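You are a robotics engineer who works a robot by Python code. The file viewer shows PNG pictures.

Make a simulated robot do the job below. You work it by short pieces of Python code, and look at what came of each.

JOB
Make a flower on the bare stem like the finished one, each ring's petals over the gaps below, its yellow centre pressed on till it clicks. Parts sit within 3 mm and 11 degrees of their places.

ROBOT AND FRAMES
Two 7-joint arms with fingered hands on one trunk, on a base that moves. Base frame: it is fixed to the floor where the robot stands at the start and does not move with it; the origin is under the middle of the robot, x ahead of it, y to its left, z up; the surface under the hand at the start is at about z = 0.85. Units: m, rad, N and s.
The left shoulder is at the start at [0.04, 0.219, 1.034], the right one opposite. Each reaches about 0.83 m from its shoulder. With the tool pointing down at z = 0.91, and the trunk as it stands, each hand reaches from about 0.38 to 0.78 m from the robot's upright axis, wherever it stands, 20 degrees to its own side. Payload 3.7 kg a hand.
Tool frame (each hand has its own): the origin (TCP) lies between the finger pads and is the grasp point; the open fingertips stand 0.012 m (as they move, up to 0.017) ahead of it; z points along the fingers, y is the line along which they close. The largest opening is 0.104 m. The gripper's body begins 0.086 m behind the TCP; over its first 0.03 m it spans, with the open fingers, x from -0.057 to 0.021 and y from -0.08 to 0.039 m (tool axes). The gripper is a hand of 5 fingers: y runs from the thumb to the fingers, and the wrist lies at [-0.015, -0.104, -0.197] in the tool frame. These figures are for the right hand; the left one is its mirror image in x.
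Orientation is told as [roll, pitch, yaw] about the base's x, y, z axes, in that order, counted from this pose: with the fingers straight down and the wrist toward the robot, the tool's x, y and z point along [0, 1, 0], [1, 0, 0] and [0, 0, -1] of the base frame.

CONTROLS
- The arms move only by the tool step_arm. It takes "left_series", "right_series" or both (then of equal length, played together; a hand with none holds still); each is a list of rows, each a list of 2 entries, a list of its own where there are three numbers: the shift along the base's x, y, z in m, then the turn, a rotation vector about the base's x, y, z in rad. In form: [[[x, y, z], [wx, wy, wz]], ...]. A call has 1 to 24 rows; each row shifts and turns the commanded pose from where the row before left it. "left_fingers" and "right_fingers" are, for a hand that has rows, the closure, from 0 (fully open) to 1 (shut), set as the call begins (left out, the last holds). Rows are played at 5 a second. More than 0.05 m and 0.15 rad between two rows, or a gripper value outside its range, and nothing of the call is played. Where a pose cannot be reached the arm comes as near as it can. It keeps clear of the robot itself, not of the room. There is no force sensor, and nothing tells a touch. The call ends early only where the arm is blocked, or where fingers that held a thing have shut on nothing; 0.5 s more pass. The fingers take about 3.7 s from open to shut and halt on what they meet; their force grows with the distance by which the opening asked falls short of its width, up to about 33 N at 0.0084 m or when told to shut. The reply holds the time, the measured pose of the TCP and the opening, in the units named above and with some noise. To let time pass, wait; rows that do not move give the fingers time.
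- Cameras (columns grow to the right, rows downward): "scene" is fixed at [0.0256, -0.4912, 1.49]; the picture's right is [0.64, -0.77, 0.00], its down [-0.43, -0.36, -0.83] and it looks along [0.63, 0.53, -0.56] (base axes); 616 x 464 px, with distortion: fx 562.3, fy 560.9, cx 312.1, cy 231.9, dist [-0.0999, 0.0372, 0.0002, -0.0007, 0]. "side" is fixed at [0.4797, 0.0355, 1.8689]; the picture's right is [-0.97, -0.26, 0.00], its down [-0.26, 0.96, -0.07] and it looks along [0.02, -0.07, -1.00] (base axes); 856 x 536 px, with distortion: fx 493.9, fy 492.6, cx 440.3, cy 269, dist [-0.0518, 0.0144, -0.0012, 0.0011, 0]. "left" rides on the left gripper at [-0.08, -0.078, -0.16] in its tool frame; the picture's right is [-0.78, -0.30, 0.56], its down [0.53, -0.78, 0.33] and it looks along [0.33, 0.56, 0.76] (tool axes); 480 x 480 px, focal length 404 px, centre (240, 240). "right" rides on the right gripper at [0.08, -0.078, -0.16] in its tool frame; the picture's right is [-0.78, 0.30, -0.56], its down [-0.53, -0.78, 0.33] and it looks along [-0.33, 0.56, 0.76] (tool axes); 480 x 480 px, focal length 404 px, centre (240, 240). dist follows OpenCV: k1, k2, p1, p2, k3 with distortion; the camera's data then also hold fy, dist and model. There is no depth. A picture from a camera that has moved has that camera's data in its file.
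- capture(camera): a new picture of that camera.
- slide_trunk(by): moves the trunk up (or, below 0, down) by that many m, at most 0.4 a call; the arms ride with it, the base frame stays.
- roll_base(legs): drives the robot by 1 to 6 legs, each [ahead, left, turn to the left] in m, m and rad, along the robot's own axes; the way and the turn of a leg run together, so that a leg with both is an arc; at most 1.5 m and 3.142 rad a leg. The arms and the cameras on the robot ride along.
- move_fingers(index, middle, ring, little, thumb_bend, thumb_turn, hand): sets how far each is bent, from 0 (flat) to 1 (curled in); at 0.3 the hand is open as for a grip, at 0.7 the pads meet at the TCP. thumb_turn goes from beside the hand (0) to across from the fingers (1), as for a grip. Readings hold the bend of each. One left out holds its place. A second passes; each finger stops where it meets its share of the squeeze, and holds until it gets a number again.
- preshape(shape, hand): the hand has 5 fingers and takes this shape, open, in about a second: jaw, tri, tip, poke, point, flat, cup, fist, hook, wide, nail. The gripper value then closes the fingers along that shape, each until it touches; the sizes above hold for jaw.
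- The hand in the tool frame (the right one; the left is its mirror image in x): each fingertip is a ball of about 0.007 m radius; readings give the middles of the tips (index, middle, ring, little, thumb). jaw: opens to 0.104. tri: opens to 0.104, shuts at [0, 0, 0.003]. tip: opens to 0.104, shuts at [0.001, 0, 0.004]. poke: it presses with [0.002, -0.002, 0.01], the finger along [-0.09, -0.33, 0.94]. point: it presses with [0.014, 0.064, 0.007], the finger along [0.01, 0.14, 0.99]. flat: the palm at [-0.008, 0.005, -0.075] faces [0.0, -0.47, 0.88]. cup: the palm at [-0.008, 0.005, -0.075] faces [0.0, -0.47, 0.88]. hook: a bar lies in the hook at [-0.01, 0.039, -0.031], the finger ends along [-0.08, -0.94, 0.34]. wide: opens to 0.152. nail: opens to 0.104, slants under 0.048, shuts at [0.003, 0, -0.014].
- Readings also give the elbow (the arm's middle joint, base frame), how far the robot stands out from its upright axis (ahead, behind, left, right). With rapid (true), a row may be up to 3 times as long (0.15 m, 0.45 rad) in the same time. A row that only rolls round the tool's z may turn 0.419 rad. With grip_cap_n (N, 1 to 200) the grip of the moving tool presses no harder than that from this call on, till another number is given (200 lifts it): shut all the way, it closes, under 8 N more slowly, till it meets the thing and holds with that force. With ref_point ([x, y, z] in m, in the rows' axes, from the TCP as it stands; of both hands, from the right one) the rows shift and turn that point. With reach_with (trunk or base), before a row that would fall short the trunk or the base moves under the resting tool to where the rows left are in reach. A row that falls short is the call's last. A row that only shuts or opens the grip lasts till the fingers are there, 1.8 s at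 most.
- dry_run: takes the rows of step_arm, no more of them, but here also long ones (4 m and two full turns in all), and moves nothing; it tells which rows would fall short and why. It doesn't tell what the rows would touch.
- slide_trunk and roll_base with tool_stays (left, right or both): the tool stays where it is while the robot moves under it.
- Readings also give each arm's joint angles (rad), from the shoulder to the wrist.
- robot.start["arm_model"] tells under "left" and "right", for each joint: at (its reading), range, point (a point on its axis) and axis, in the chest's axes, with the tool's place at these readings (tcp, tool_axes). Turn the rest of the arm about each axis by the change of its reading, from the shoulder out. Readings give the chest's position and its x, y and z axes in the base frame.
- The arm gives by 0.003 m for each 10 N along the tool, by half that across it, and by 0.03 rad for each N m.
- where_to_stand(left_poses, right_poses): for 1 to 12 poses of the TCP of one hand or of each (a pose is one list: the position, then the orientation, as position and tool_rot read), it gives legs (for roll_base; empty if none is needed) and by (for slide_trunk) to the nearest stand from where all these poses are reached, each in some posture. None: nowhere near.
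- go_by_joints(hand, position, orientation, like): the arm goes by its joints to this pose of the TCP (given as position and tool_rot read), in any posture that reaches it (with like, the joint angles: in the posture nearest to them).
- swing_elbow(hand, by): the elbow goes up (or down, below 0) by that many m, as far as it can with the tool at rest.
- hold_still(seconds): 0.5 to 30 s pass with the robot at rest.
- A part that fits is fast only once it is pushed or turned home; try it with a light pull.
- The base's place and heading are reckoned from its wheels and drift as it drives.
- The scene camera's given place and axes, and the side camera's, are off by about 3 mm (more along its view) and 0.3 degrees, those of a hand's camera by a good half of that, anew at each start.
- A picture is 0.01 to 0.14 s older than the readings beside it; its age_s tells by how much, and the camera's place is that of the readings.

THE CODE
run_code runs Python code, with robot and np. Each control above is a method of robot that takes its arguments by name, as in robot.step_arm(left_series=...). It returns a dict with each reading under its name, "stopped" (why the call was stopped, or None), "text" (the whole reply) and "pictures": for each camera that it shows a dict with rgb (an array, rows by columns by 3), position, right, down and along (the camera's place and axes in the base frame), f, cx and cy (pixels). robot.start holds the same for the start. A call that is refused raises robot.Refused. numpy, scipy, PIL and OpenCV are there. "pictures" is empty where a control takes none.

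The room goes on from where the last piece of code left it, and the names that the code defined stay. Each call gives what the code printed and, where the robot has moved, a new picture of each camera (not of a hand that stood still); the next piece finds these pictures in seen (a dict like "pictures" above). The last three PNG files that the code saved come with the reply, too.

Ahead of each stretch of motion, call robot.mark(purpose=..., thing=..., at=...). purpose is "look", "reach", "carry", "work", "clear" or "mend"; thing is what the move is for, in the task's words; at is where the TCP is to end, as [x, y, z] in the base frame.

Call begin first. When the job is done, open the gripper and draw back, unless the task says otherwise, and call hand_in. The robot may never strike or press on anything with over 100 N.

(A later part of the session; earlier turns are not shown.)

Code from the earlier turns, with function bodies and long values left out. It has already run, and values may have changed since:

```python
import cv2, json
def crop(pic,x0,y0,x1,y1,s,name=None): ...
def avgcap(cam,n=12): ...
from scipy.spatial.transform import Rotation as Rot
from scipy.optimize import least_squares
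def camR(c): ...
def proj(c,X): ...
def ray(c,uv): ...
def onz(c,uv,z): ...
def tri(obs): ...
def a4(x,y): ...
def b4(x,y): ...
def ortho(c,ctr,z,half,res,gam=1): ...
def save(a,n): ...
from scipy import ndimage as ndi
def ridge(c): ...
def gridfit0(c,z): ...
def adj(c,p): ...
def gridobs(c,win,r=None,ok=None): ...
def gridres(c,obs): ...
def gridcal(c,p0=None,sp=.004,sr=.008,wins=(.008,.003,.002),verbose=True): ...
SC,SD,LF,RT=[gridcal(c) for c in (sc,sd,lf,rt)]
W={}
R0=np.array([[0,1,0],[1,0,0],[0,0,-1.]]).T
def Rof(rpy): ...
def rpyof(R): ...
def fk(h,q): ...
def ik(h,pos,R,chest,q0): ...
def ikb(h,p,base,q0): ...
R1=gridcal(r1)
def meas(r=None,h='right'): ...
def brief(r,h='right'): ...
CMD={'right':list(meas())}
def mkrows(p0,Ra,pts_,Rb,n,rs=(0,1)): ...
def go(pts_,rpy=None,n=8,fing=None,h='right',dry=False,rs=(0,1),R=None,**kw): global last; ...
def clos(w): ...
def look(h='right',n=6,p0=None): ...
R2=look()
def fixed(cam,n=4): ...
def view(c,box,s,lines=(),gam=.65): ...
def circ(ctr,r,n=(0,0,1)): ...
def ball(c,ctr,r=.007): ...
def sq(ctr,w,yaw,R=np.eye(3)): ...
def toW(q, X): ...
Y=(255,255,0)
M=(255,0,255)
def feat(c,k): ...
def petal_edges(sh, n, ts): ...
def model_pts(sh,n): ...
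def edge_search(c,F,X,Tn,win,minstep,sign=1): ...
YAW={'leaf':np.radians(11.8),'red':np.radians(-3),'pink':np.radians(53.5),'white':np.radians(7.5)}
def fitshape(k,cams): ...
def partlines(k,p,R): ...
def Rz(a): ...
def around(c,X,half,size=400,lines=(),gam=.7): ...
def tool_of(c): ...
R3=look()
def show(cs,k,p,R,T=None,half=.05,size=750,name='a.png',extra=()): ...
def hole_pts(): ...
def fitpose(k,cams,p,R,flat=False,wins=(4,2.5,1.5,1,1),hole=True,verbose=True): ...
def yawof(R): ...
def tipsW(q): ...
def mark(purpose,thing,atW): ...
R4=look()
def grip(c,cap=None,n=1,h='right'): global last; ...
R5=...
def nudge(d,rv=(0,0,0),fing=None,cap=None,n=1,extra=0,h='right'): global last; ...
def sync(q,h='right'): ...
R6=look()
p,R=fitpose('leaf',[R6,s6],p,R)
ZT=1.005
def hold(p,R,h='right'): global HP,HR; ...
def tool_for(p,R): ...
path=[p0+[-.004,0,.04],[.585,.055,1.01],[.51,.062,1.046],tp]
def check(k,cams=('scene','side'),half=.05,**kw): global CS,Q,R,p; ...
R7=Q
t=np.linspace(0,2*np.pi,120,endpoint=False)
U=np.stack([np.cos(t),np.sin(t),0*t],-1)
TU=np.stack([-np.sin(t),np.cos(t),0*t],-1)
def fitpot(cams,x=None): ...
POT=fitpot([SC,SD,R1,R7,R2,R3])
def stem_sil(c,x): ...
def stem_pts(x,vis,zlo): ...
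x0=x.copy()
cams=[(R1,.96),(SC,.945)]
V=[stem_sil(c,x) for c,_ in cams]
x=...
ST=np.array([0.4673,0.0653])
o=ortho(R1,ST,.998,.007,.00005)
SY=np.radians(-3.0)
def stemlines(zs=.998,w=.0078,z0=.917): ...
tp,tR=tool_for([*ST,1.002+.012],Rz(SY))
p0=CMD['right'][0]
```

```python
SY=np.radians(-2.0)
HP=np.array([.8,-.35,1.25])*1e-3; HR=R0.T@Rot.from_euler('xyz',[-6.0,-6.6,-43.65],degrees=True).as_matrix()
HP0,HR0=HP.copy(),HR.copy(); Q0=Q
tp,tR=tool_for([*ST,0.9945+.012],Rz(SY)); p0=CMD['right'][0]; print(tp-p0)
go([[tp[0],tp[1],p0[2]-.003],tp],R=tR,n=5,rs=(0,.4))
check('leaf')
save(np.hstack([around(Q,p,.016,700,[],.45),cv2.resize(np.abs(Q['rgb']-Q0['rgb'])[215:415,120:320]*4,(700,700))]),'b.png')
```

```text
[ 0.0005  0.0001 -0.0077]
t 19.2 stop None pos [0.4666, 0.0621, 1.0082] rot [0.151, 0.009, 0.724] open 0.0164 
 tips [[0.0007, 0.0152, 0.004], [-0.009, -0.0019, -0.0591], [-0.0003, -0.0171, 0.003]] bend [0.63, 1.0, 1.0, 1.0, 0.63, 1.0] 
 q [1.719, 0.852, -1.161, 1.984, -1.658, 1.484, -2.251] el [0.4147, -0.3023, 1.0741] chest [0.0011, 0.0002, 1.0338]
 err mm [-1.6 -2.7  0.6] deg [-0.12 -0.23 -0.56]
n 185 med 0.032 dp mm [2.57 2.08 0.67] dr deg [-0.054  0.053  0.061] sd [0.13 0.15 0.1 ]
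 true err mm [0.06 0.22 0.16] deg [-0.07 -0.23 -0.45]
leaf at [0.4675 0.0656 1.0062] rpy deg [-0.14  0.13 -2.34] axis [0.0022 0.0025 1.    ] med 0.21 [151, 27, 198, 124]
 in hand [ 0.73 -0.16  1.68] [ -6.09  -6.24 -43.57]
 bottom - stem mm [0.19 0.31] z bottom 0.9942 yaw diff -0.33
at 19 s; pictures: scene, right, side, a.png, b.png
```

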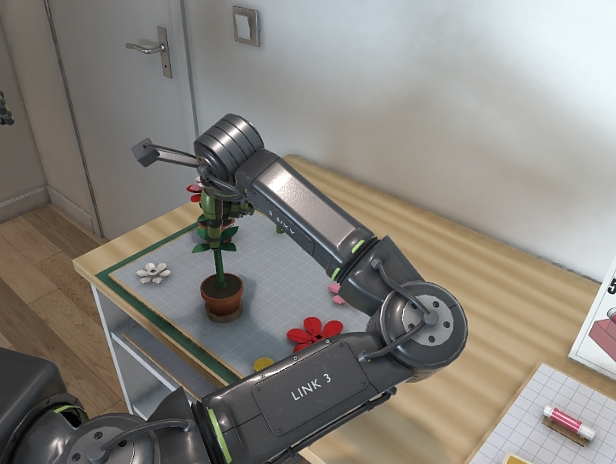

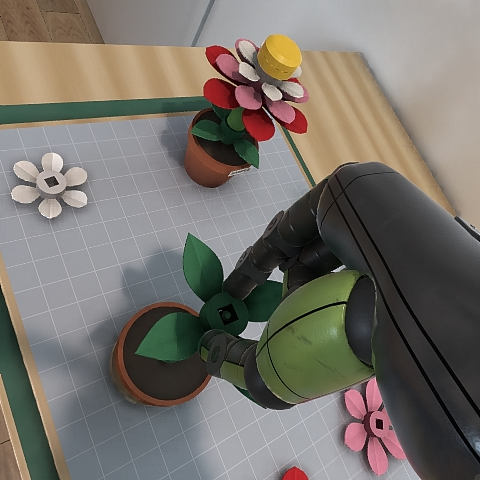

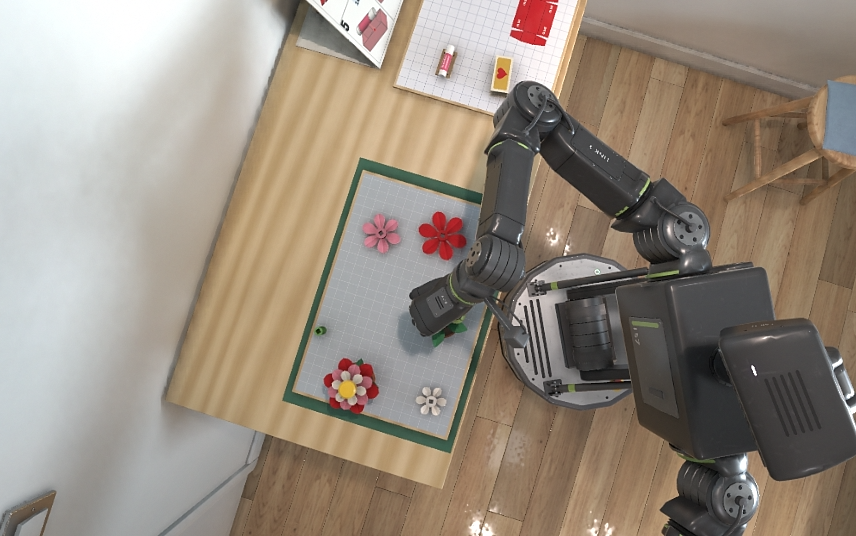

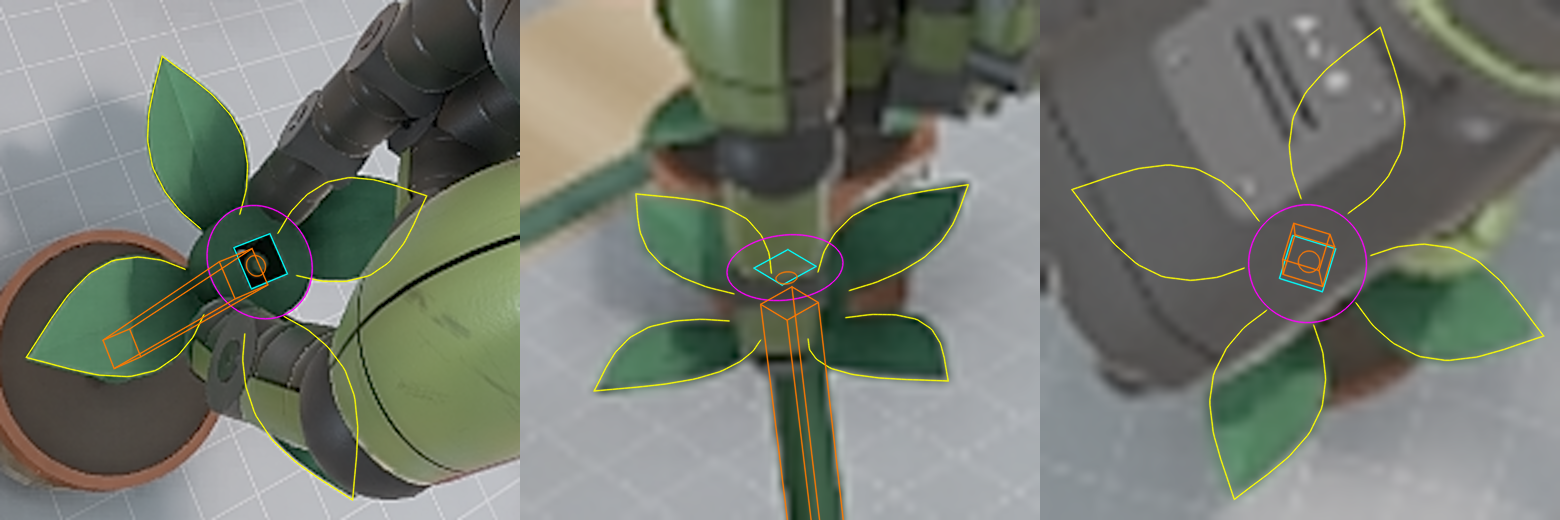

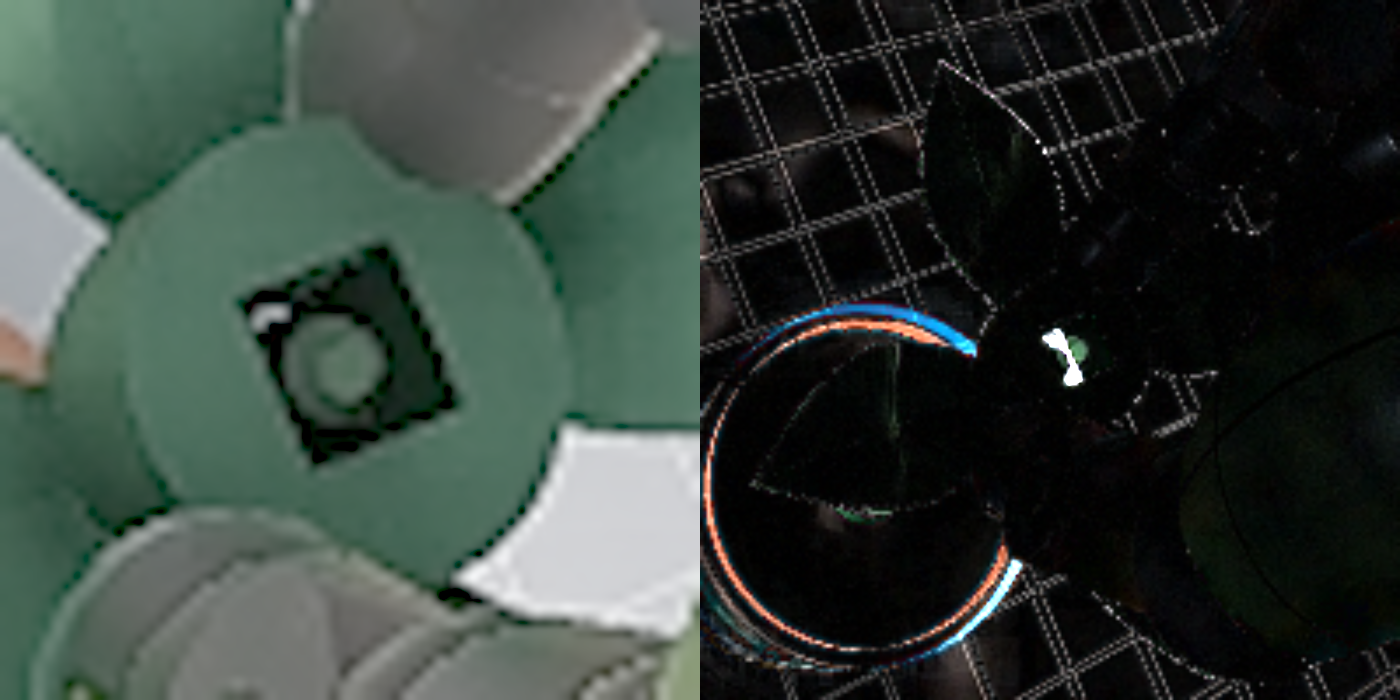

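```python
HP=(HP+HP0)/2
tp,tR=tool_for([*ST,0.982],Rz(SY)); p0=CMD['right'][0]; print(tp-p0)
go(tp,n=7)
check('leaf')
save(np.hstack([around(Q,np.array([*ST,.995]),.016,750,L,.45) for L in ([],stemlines())]),'b.png')
```

```text
[-0.0001 -0.0003 -0.0244]
t 20.9 stop None pos [0.4656, 0.0615, 0.9828] rot [0.151, 0.009, 0.724] open 0.0166 
 tips [[0.0007, 0.0152, 0.004], [-0.009, -0.0019, -0.0591], [-0.0003, -0.0171, 0.003]] bend [0.63, 1.0, 1.0, 1.0, 0.63, 1.0] 
 q [1.669, 0.874, -1.178, 2.03, -1.703, 1.442, -2.236] el [0.4142, -0.3092, 1.0615] chest [0.0012, 0.0002, 1.0338]
 err mm [-2.5 -3.2 -0.5] deg [-0.05  0.   -0.11]
n 181 med 0.029 dp mm [1.75 1.35 1.12] dr deg [-0.053  0.01  -0.022] sd [0.11 0.13 0.08]
 true err mm [-0.49  0.02  0.14] deg [ 0.01 -0.03  0.02]
leaf at [0.4667 0.0653 0.9819] rpy deg [ 0.8  -0.26 -2.38] axis [-0.0045 -0.014   0.9999] med 0.23 [145, 4, 171, 128]
 in hand [ 0.73 -0.36  1.73] [ -5.14  -6.56 -43.61]
 bottom - stem mm [-0.52  0.13] z bottom 0.9699 yaw diff -0.38
at 21 s; pictures: scene, right, side, a.png, b.png
```

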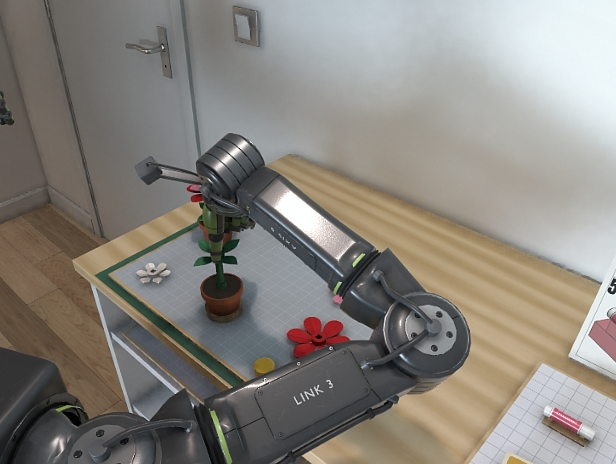

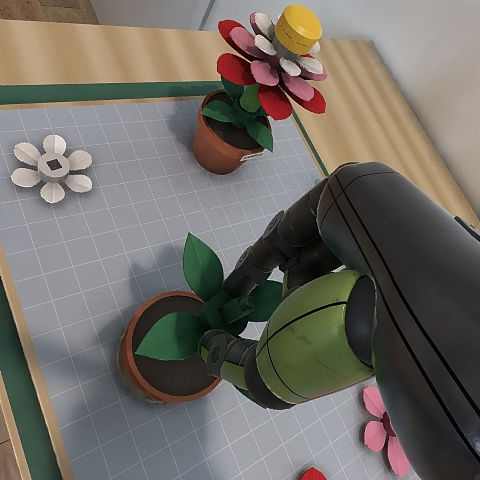

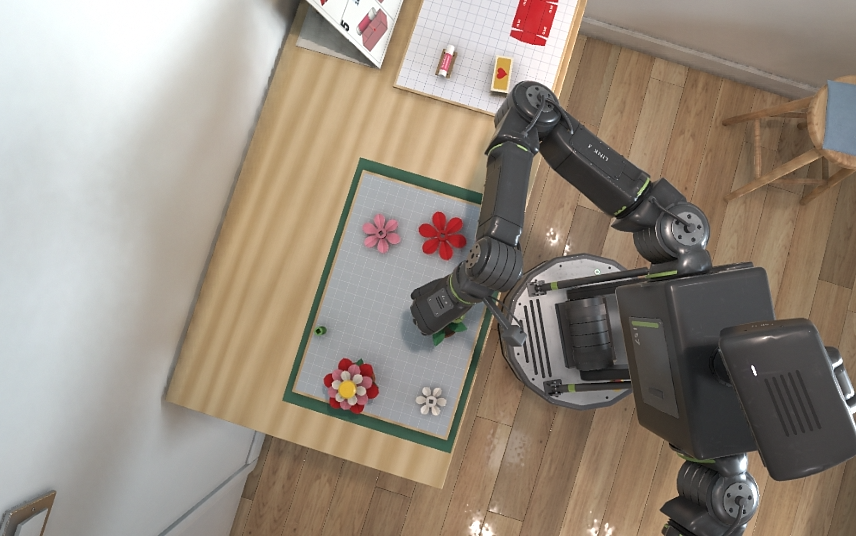

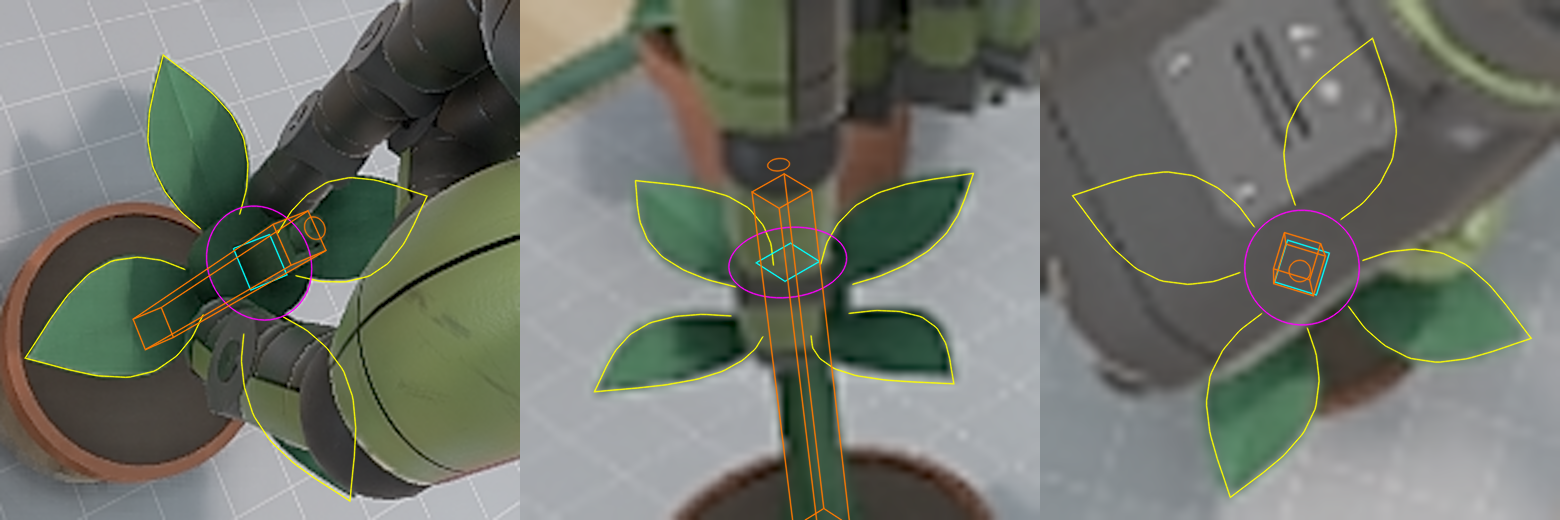

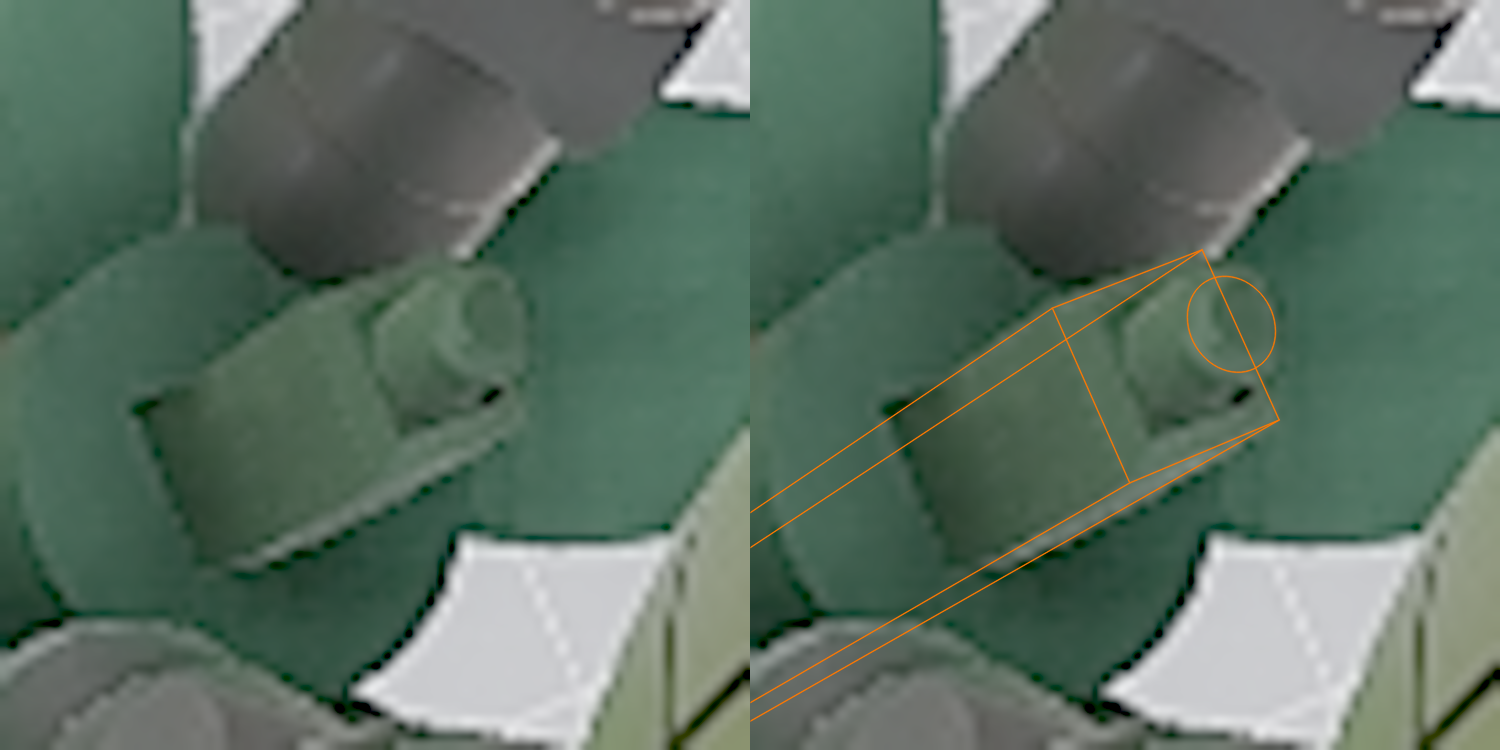

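```python
QS=Q
HP=np.array([.75,-.3,1.6])*1e-3
tp=np.array([*ST,0.936])-CMD['right'][1]@HP; print(tp-CMD['right'][0])
go(tp,n=9)
check('leaf')
fitpot([Q,CS[1]],POT)
```

```text
[ 0.0005 -0.     -0.046 ]
t 23.1 stop None pos [0.4661, 0.0617, 0.9382] rot [0.15, 0.01, 0.727] open 0.0167 
 tips [[0.0007, 0.0152, 0.004], [-0.009, -0.0019, -0.0591], [-0.0003, -0.0171, 0.003]] bend [0.63, 1.0, 1.0, 1.0, 0.63, 1.0] 
 q [1.59, 0.915, -1.239, 2.094, -1.794, 1.353, -2.21] el [0.4124, -0.319, 1.0445] chest [0.0012, 0.0002, 1.034]
 err mm [-2.1 -3.1  0.7] deg [-0.14  0.04  0.04]
n 183 med 0.026 dp mm [1.89 2.59 1.12] dr deg [-0.025  0.023  0.09 ] sd [0.08 0.09 0.07]
 true err mm [-0.69 -0.29  0.81] deg [-0.02 -0.    0.01]
leaf at [0.4667 0.0651 0.9368] rpy deg [ 0.23 -0.7  -2.4 ] axis [-0.0123 -0.0041  0.9999] med 0.2 [161, 1, 191, 125]
 in hand [ 0.73 -0.17  1.56] [ -5.68  -7.03 -43.59]
 bottom - stem mm [-0.43 -0.18] z bottom 0.9248 yaw diff -0.4
pot [0.4674 0.0656 0.91   0.0339] [18, 19] 0.11068980477341588
at 23 s; pictures: scene, right, side, a.png
```

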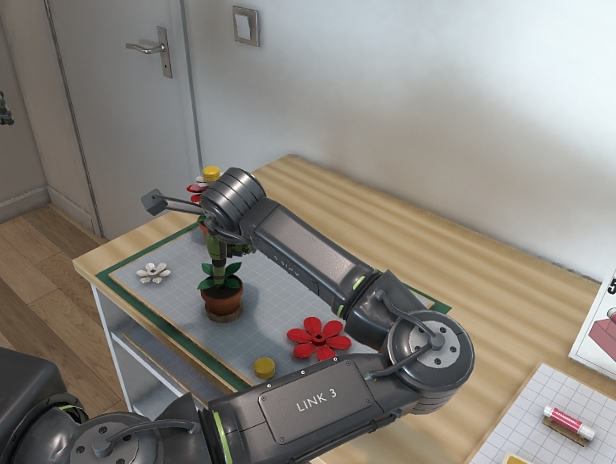

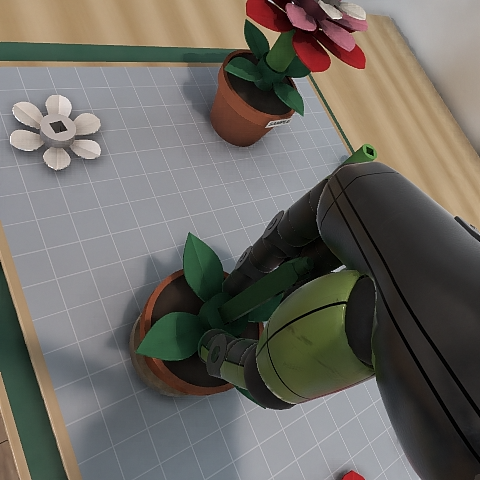

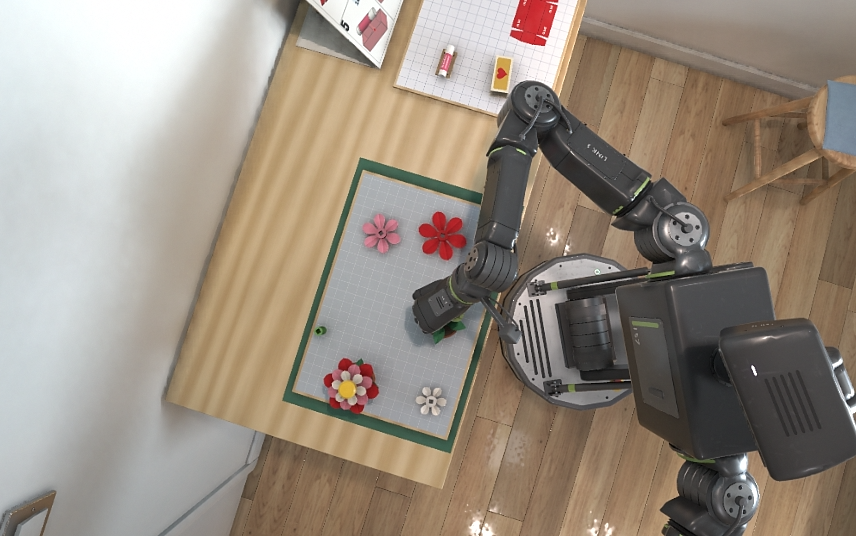

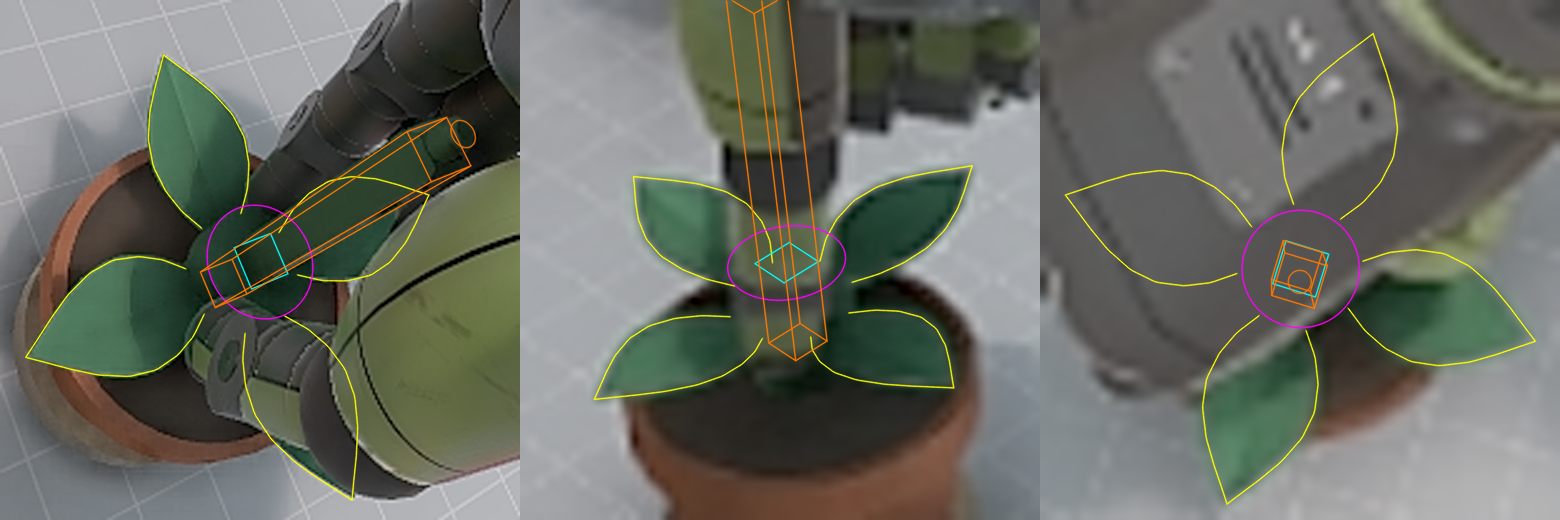

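```python
mark('clear','leaf ring',[*ST,1.03])
grip(clos(.036))
Q=look(); sync(Q); CS=[Q,fixed('scene'),fixed('side')]
p,R=fitpose('leaf',CS,np.array([*ST,.928]),Rz(SY)); SEAT={'leaf':(p,R)}
show(CS,'leaf',p,R,size=520)
def cyl_pts(c,p,R,rad,hh):
    d=R.T@(c['position']-p); a0=np.arctan2(d[1],d[0]); da=np.arccos(min(.99,rad/np.hypot(d[0],d[1])))
    X=[];Tn=[]
    for a in np.linspace(a0+da,a0+2*np.pi-da,24): X.append([np.cos(a),np.sin(a),0]); Tn.append([-np.sin(a),np.cos(a),0])
    for a in np.linspace(a0-da,a0+da,24): X.append([np.cos(a),np.sin(a),-1]); Tn.append([-np.sin(a),np.cos(a),0])
    for sg in(1,-1):
        for z in np.linspace(-.93,-.07,20): X.append([np.cos(a0+sg*da),np.sin(a0+sg*da),z]); Tn.append([0,0,sg])
    return np.array(X),np.array(Tn,float)
DIM={'spacer':[.0085,.0347],'cap':[.015,.014]}
def fitcyl(k,cams,p,R,flat=False,wins=(3,2,1.2,1,1),dims=False,hole=True,verbose=True,mask=None):
    XH,TH=hole_pts(); x=np.zeros(8); Fs=[feat(c,k) for c in cams]; D=np.array(DIM[k])
    def pose(x): return p+x[:3]+[0,0,x[7]],Rot.from_rotvec(x[3:6]).as_matrix()@R,np.array([D[0]+x[6],D[0]+x[6],D[1]+x[7]])
    pri=np.r_[[.01,.01,1e-5,1e-4,1e-4,.3] if flat else [.005,.005,.005,.2,.2,.3],[.003 if dims else 1e-6]*2]
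    for win in wins:
        pp,RR,sz=pose(x); ob=[]
        for c,F in zip(cams,Fs):
            sc_=c['f']/np.linalg.norm(pp-c['position'])*1e-3; w=max(1,win*min(sc_,1.5))
            X0,T0=cyl_pts(c,pp,RR,sz[0],sz[2]); e,nr,ok=edge_search(c,F,X0*sz@RR.T+pp,T0@RR.T,w,5)
            if 'mask' in c: ok&=~c['mask'][np.clip(e[:,1].astype(int),0,F.shape[0]-1),np.clip(e[:,0].astype(int),0,F.shape[1]-1)]
            ob.append((c,X0,1,e,nr,ok))
            if hole and sc_>1.1: ob.append((c,XH,0,*edge_search(c,c['rgb'][...,1].astype(np.float32),XH@RR.T+pp,TH@RR.T,w,8,-1)))
        def f(x):
            pp,RR,sz=pose(x); return np.r_[np.concatenate([((proj(c,(X*sz if u else X)@RR.T+pp)-e)*nr).sum(1)[ok] for c,X,u,e,nr,ok in ob])/(.25*win),x/pri]
        s=least_squares(f,x,loss='soft_l1' if win>2 else 'cauchy',x_scale=[.001]*3+[.02]*3+[.001]*2); x=s.x
        if flat: x[2:5]=0
        if not dims: x[6:]=0
    pp,RR,sz=pose(x)
    if dims: DIM[k]=[sz[0],sz[2]]
    if verbose: print(k,'at',pp,'yaw',np.degrees(yawof(RR)).round(2),'axis',RR[:,2],'dims',sz[1:],'med',(np.median(abs(s.fun))*.25).round(2),[int(o[5].sum()) for o in ob])
    return pp,RR
p,R=fitcyl('spacer',[R4,R5,R6,SC,LF,R1,SD],np.r_[W['spacer'][:2],.858+.0347],Rz(np.radians(52)),flat=True,dims=True)
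W['spacer']=p; YAW['spacer']=yawof(R)
show([R4,SC,LF],'spacer',p,R,half=.04,size=520,name='b.png',extra=[(circ(p-[0,0,DIM['spacer'][1]],DIM['spacer'][0]),Y)])
```

```text
t 24.6 stop None pos [0.4662, 0.0617, 0.9385] rot [0.15, 0.008, 0.723] open 0.0348 
 tips [[0.0001, 0.0253, 0.0038], [-0.0089, -0.0043, -0.0475], [0.0003, -0.0262, 0.0027]] bend [0.55, 0.93, 0.96, 0.97, 0.56, 1.0] 
 q [1.59, 0.915, -1.239, 2.093, -1.794, 1.353, -2.21] el [0.4135, -0.32, 1.045] chest [0.0011, 0.0002, 1.034]
n 178 med 0.025 dp mm [1.92 2.57 1.11] dr deg [-0.026  0.02   0.085] sd [0.08 0.09 0.07]
 true err mm [ 0.07 -0.05  0.31] deg [ 0.   -0.01 -0.02]
leaf at [0.4669 0.0655 0.9321] rpy deg [-0.2  -1.06 -2.47] axis [-0.0184  0.0035  0.9998] med 0.24 [172, 4, 222, 126]
spacer at [0.6983 0.15   0.8918] yaw 53.16 axis [0. 0. 1.] dims [0.0084 0.0338] med 0.1 [88, 28, 88, 28, 88, 28, 88, 87, 88, 88]
at 25 s; pictures: scene, right, side, a.png, b.png
```

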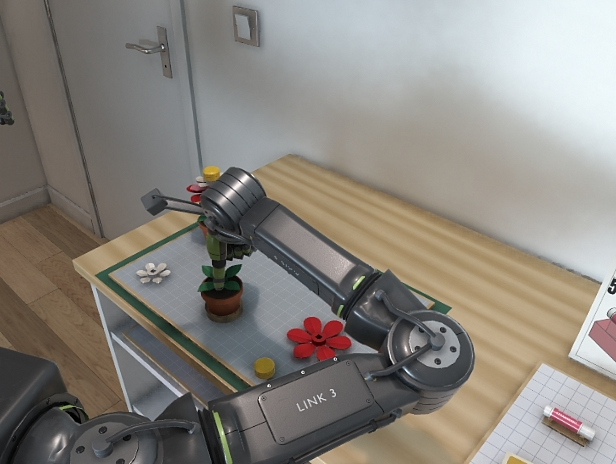

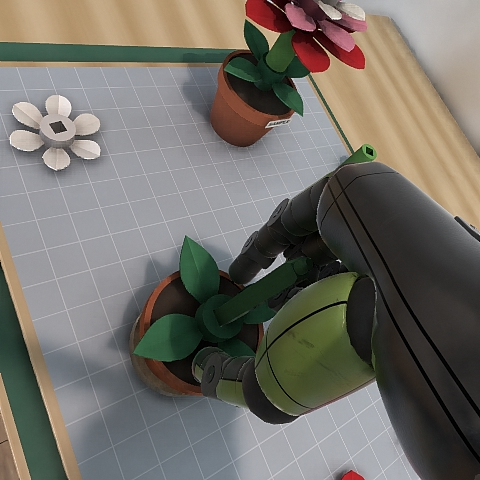

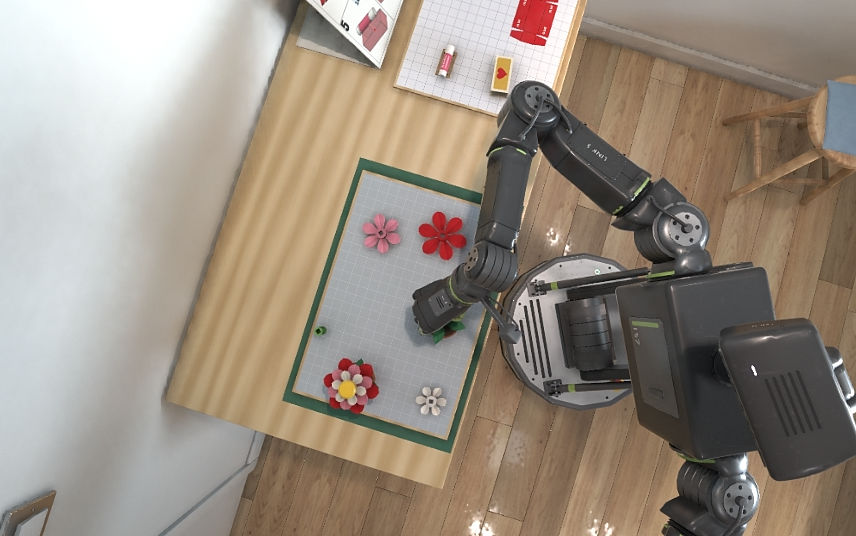

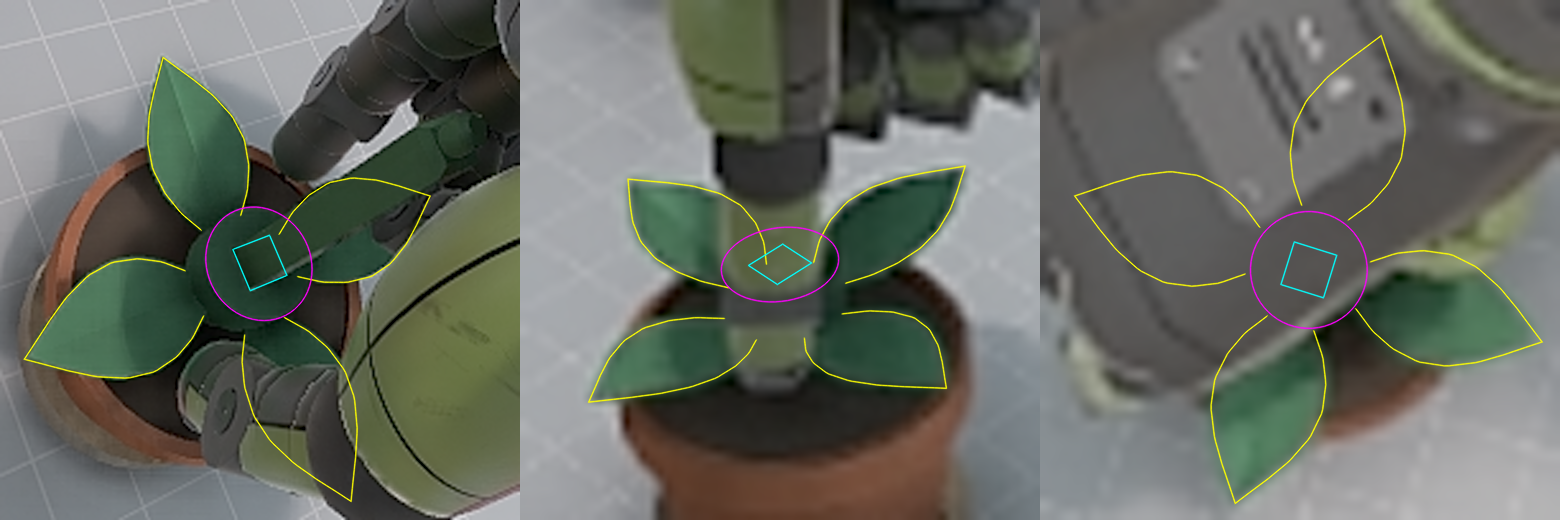

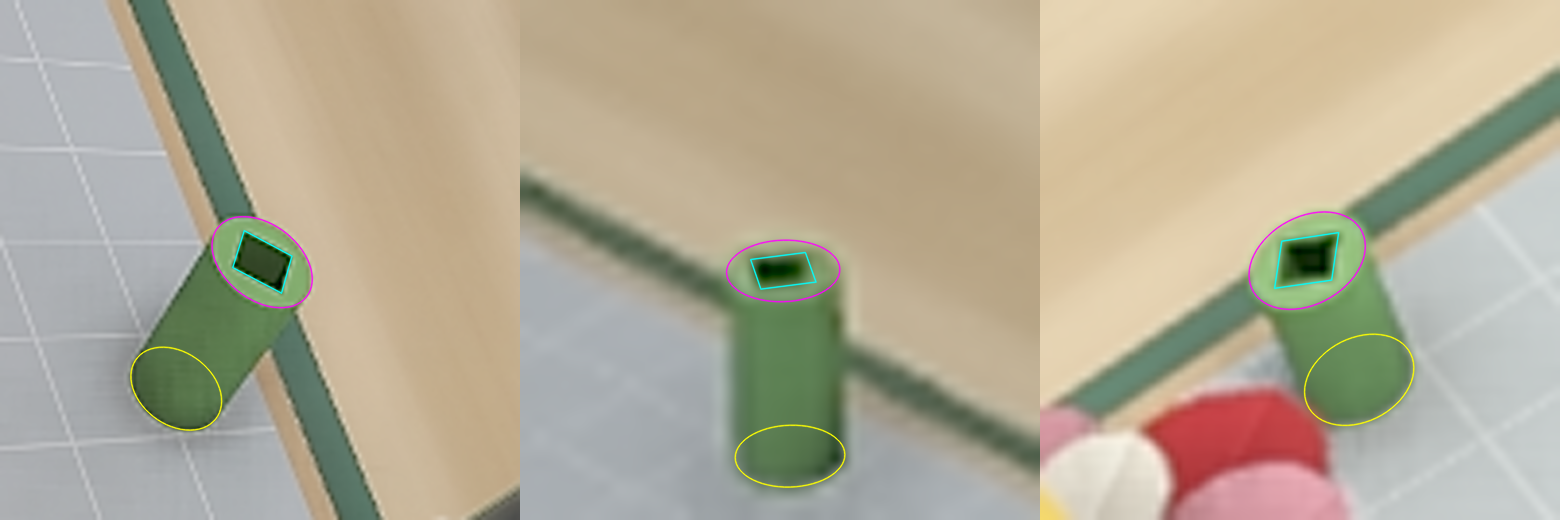

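```python
QL=Q
SP=np.array([.5967,.2187]); SAM={}
for k,z,y in (('leaf',.932,0),('red',.978,0),('pink',.99,90),('white',1.001,0)):
    SAM[k]=fitpose(k,[R7,QS,LF,SC,SD,R1]+([R2,QL] if k in('leaf','red') else []),np.array([*SP,z]),Rz(np.radians(y)),hole=False)
L=sum([partlines(k,*SAM[k]) for k in SAM],[])
save(np.hstack([around(c,np.array([*SP,.97]),.075,750,L) for c in (QS,SC)]),'a.png')
save(np.hstack([around(c,np.array([*ST,.92]),.02,700,[(circ([*ST,.920],.008),M),(circ([*ST,.908],.008),Y)],.55) for c in (SC,R1)]),'b.png')
```

```text
leaf at [0.5963 0.219  0.9317] rpy deg [ 0.06 -0.87  0.6 ] axis [-0.0152 -0.001   0.9999] med 0.31 [152, 151, 103, 214, 48, 67, 192, 196]
red at [0.5963 0.219  0.9777] rpy deg [ 0.37 -0.54  0.82] axis [-0.0093 -0.0065  0.9999] med 0.2 [277, 281, 205, 307, 213, 147, 202, 194]
pink at [0.5964 0.2191 0.9886] rpy deg [ 0.64 -0.51 91.17] axis [-0.0089 -0.0111  0.9999] med 0.34 [205, 225, 189, 202, 61, 155]
white at [0.5963 0.219  0.9996] rpy deg [ 0.95 -1.05  1.02] axis [-0.0183 -0.0165  0.9997] med 0.2 [311, 305, 321, 340, 376, 357]
at 25 s; pictures: a.png, b.png
```

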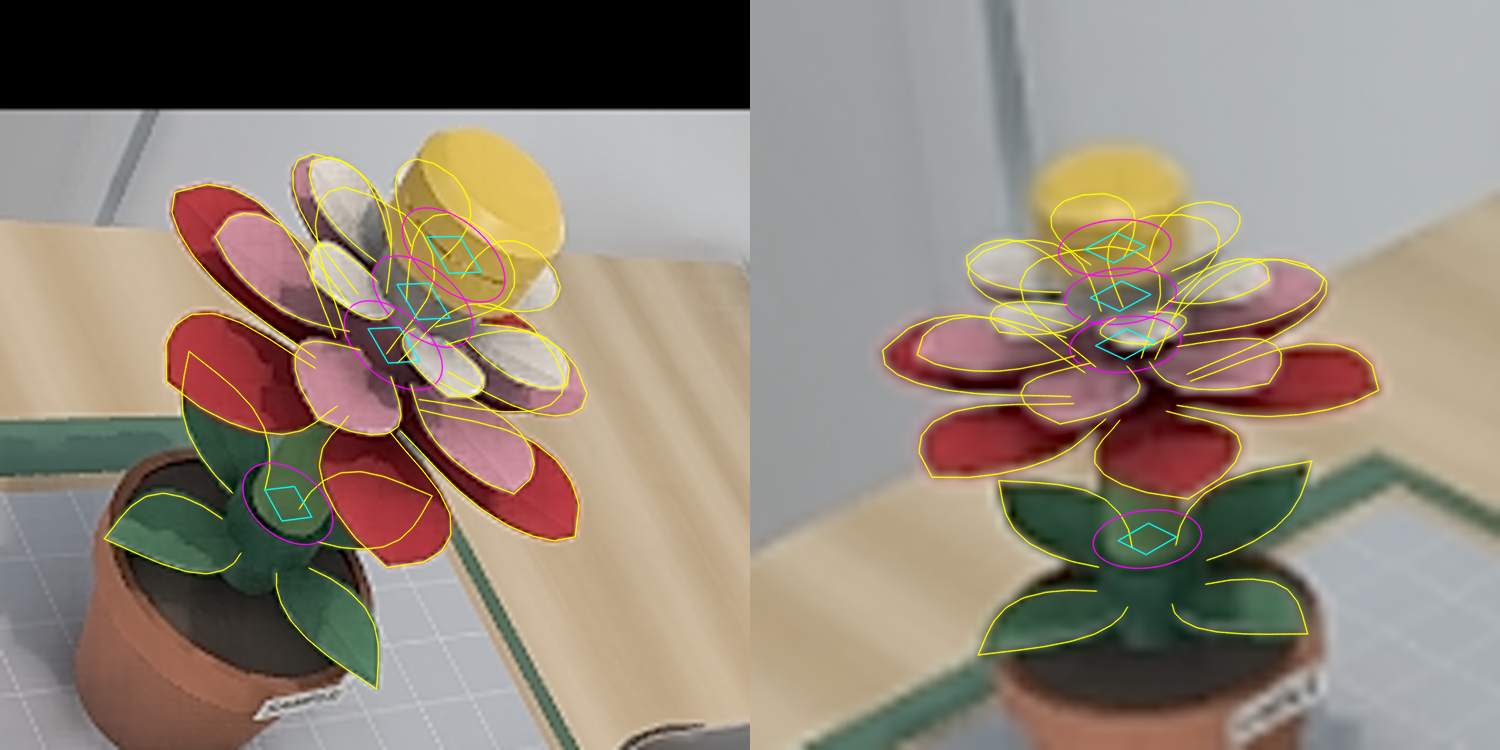

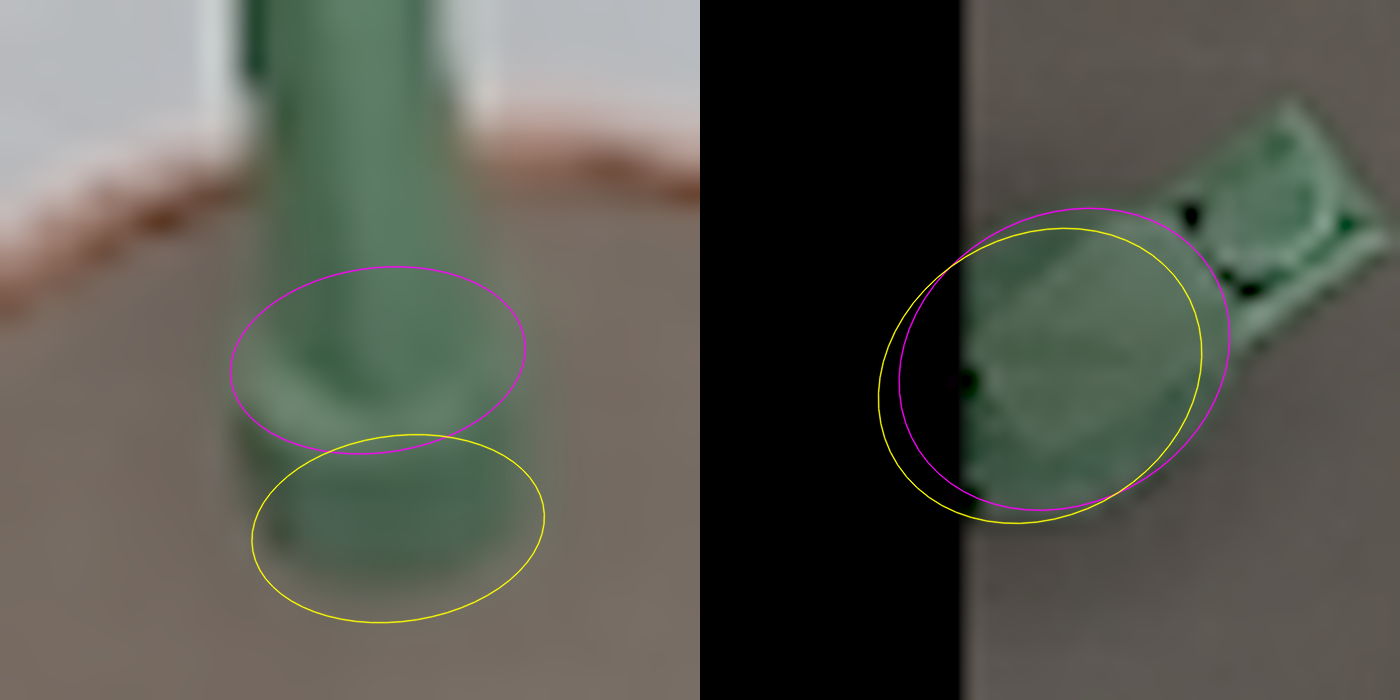

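```python
pin=np.array([0.0002,0.0,0.0035])
Rg=Rof([.16,0,.3]); tgt=W['spacer']+[0,0,-.010]-Rg@pin; p0=CMD['right'][0]
path=[p0+[0,0,.04],p0+[.002,-.001,.082],[.52,.066,1.036],[.63,.095,1.0],tgt+[-.006,-.004,.055],tgt+[0,0,.024]]
rows=mkrows(*CMD['right'],path,Rg,20,(.25,.8)); d=robot.dry_run(right_series=rows); print(d['text'])
if d['text'].startswith('every row'):
    mark('reach','green spacer',tgt)
    go(path,R=Rg,n=20,rs=(.25,.8))
    Q=look(); sync(Q); CS=[Q,fixed('scene')]; T=tipsW(Q)
    p,R=fitcyl('spacer',[Q],W['spacer'],Rz(YAW['spacer']),flat=True)
    print((T[0]+T[4])/2-p)
    show(CS,'spacer',p,R,T)
```

```text
every row is in reach
right fingertips at the last pose, as now bent (base frame): [[0.722, 0.155, 0.903], [0.699, 0.13, 0.952], [0.702, 0.113, 0.959], [0.704, 0.101, 0.963], [0.673, 0.14, 0.904]]
t 29.1 stop None pos [0.6991, 0.1461, 0.9066] rot [0.158, 0.005, 0.306] open 0.0348 
 tips [[0.0001, 0.0253, 0.0038], [-0.0089, -0.0043, -0.0475], [0.0003, -0.0262, 0.0027]] bend [0.55, 0.93, 0.95, 0.96, 0.56, 1.0] 
 q [1.592, 0.4, -1.346, 1.0, -1.997, 1.194, -2.363] el [0.4411, -0.1611, 1.0436] chest [0.003, 0.0024, 1.0333]
 err mm [ 0.6 -3.2 -2.7] deg [-0.19  0.24  0.34]
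n 38 med 0.035 dp mm [0.38 3.2  0.51] dr deg [ 0.056 -0.115  0.053] sd [0.81 0.56 0.34]
 true err mm [ 2.44  0.65 -1.65] deg [-0.11  0.09  0.45]
spacer at [0.6981 0.1498 0.8918] yaw 52.8 axis [0. 0. 1.] dims [0.0084 0.0338] med 0.08 [69, 28]
[0.0022 0.0007 0.0126]
at 29 s; pictures: scene, right, side, a.png
```

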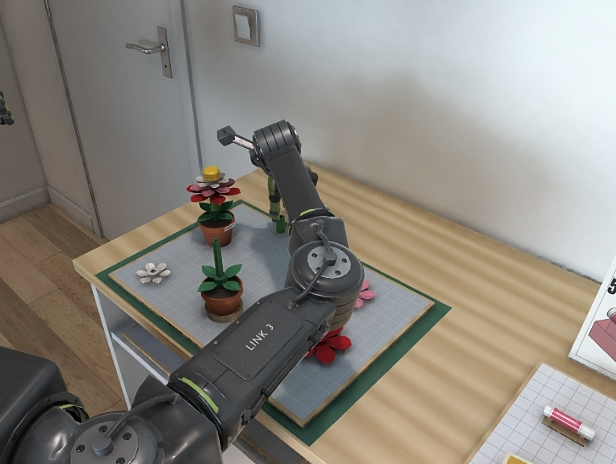

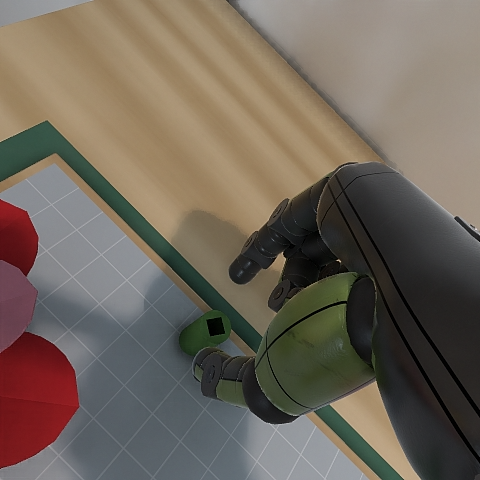

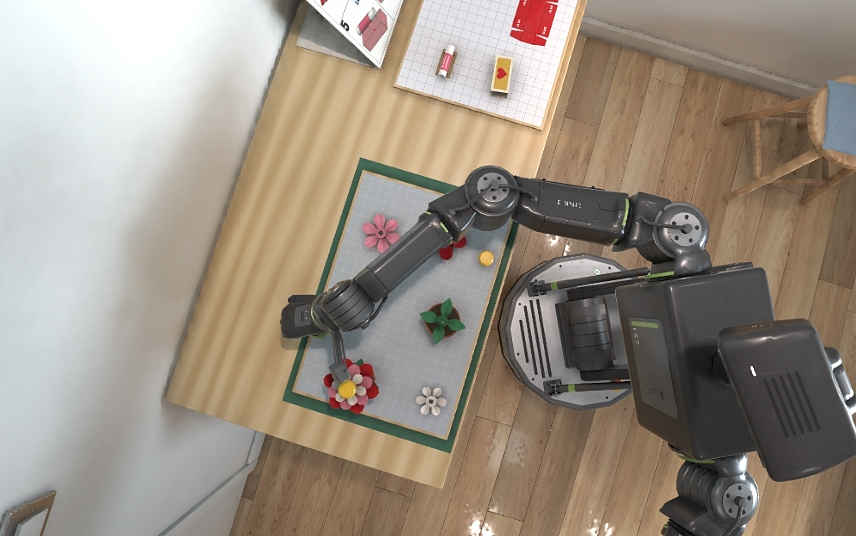

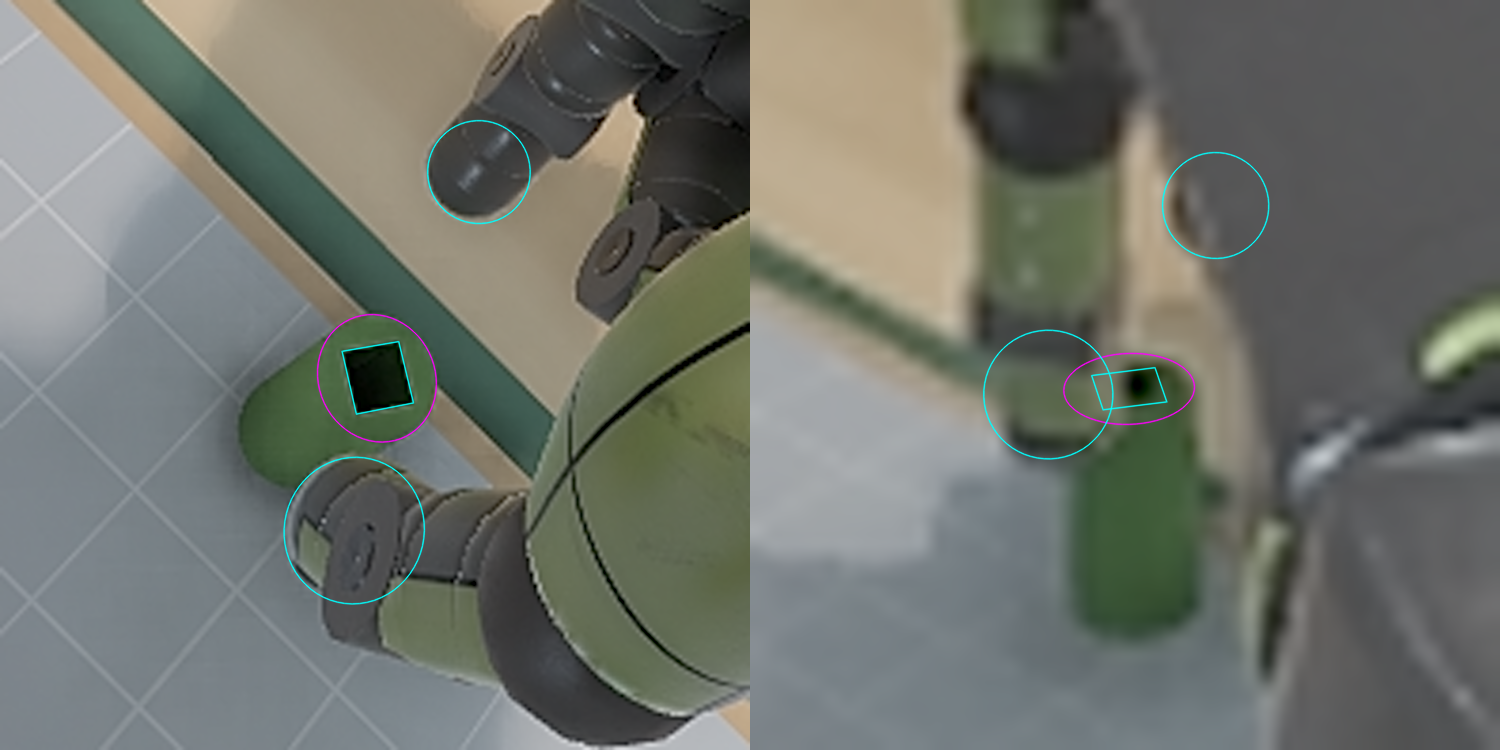

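```python
Rg=CMD['right'][1]; tgt=p+[0,0,-.012]-Rg@pin
go([[tgt[0],tgt[1],tgt[2]+.01],tgt],n=5)
Q=look(); sync(Q)
p1,R1_=fitcyl('spacer',[Q],p,R,flat=True)
e=CMD['right'][0]+CMD['right'][1]@pin-(p1+[0,0,-.012]); print('e',e,CMD['right'][1].T@e)
if np.linalg.norm(p1-p)<.001 and np.linalg.norm(e)<.002:
    nudge(-e*[1,1,0] if np.linalg.norm(e[:2])>.0004 else np.zeros(3),fing=1,cap=6,extra=6)
    Q=look(); sync(Q); CS=[Q,fixed('scene')]; T=tipsW(Q)
    p,R=fitcyl('spacer',CS,p1,R1_); hold(p,R)
    show(CS,'spacer',p,R,T,half=.035,extra=[(circ(p-R[:,2]*.0338,.0084,R[:,2]),Y)])
```

```text
t 30.5 stop None pos [0.6946, 0.1477, 0.883] rot [0.158, 0.005, 0.306] open 0.0348 
 tips [[0.0001, 0.0253, 0.0038], [-0.0089, -0.0043, -0.0475], [0.0003, -0.0262, 0.0027]] bend [0.55, 0.93, 0.95, 0.96, 0.56, 1.0] 
 q [1.552, 0.421, -1.363, 1.049, -2.025, 1.164, -2.321] el [0.4398, -0.1666, 1.0333] chest [0.0029, 0.0025, 1.0333]
 err mm [-3.7 -1.3 -0.3] deg [-0.09  0.15 -0.1 ]
n 28 med 0.051 dp mm [0.24 3.02 0.25] dr deg [ 0.079 -0.238  0.039] sd [0.66 0.42 0.31]
 true err mm [-2.25  1.36  0.43] deg [ 0.01 -0.09  0.01]
spacer at [0.6981 0.1498 0.8918] yaw 52.98 axis [0. 0. 1.] dims [0.0084 0.0338] med 0.13 [64, 28]
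e [-0.0022  0.0014  0.0004] [ 0.002  -0.0017 -0.0001]
at 31 s; pictures: scene, right, side
```

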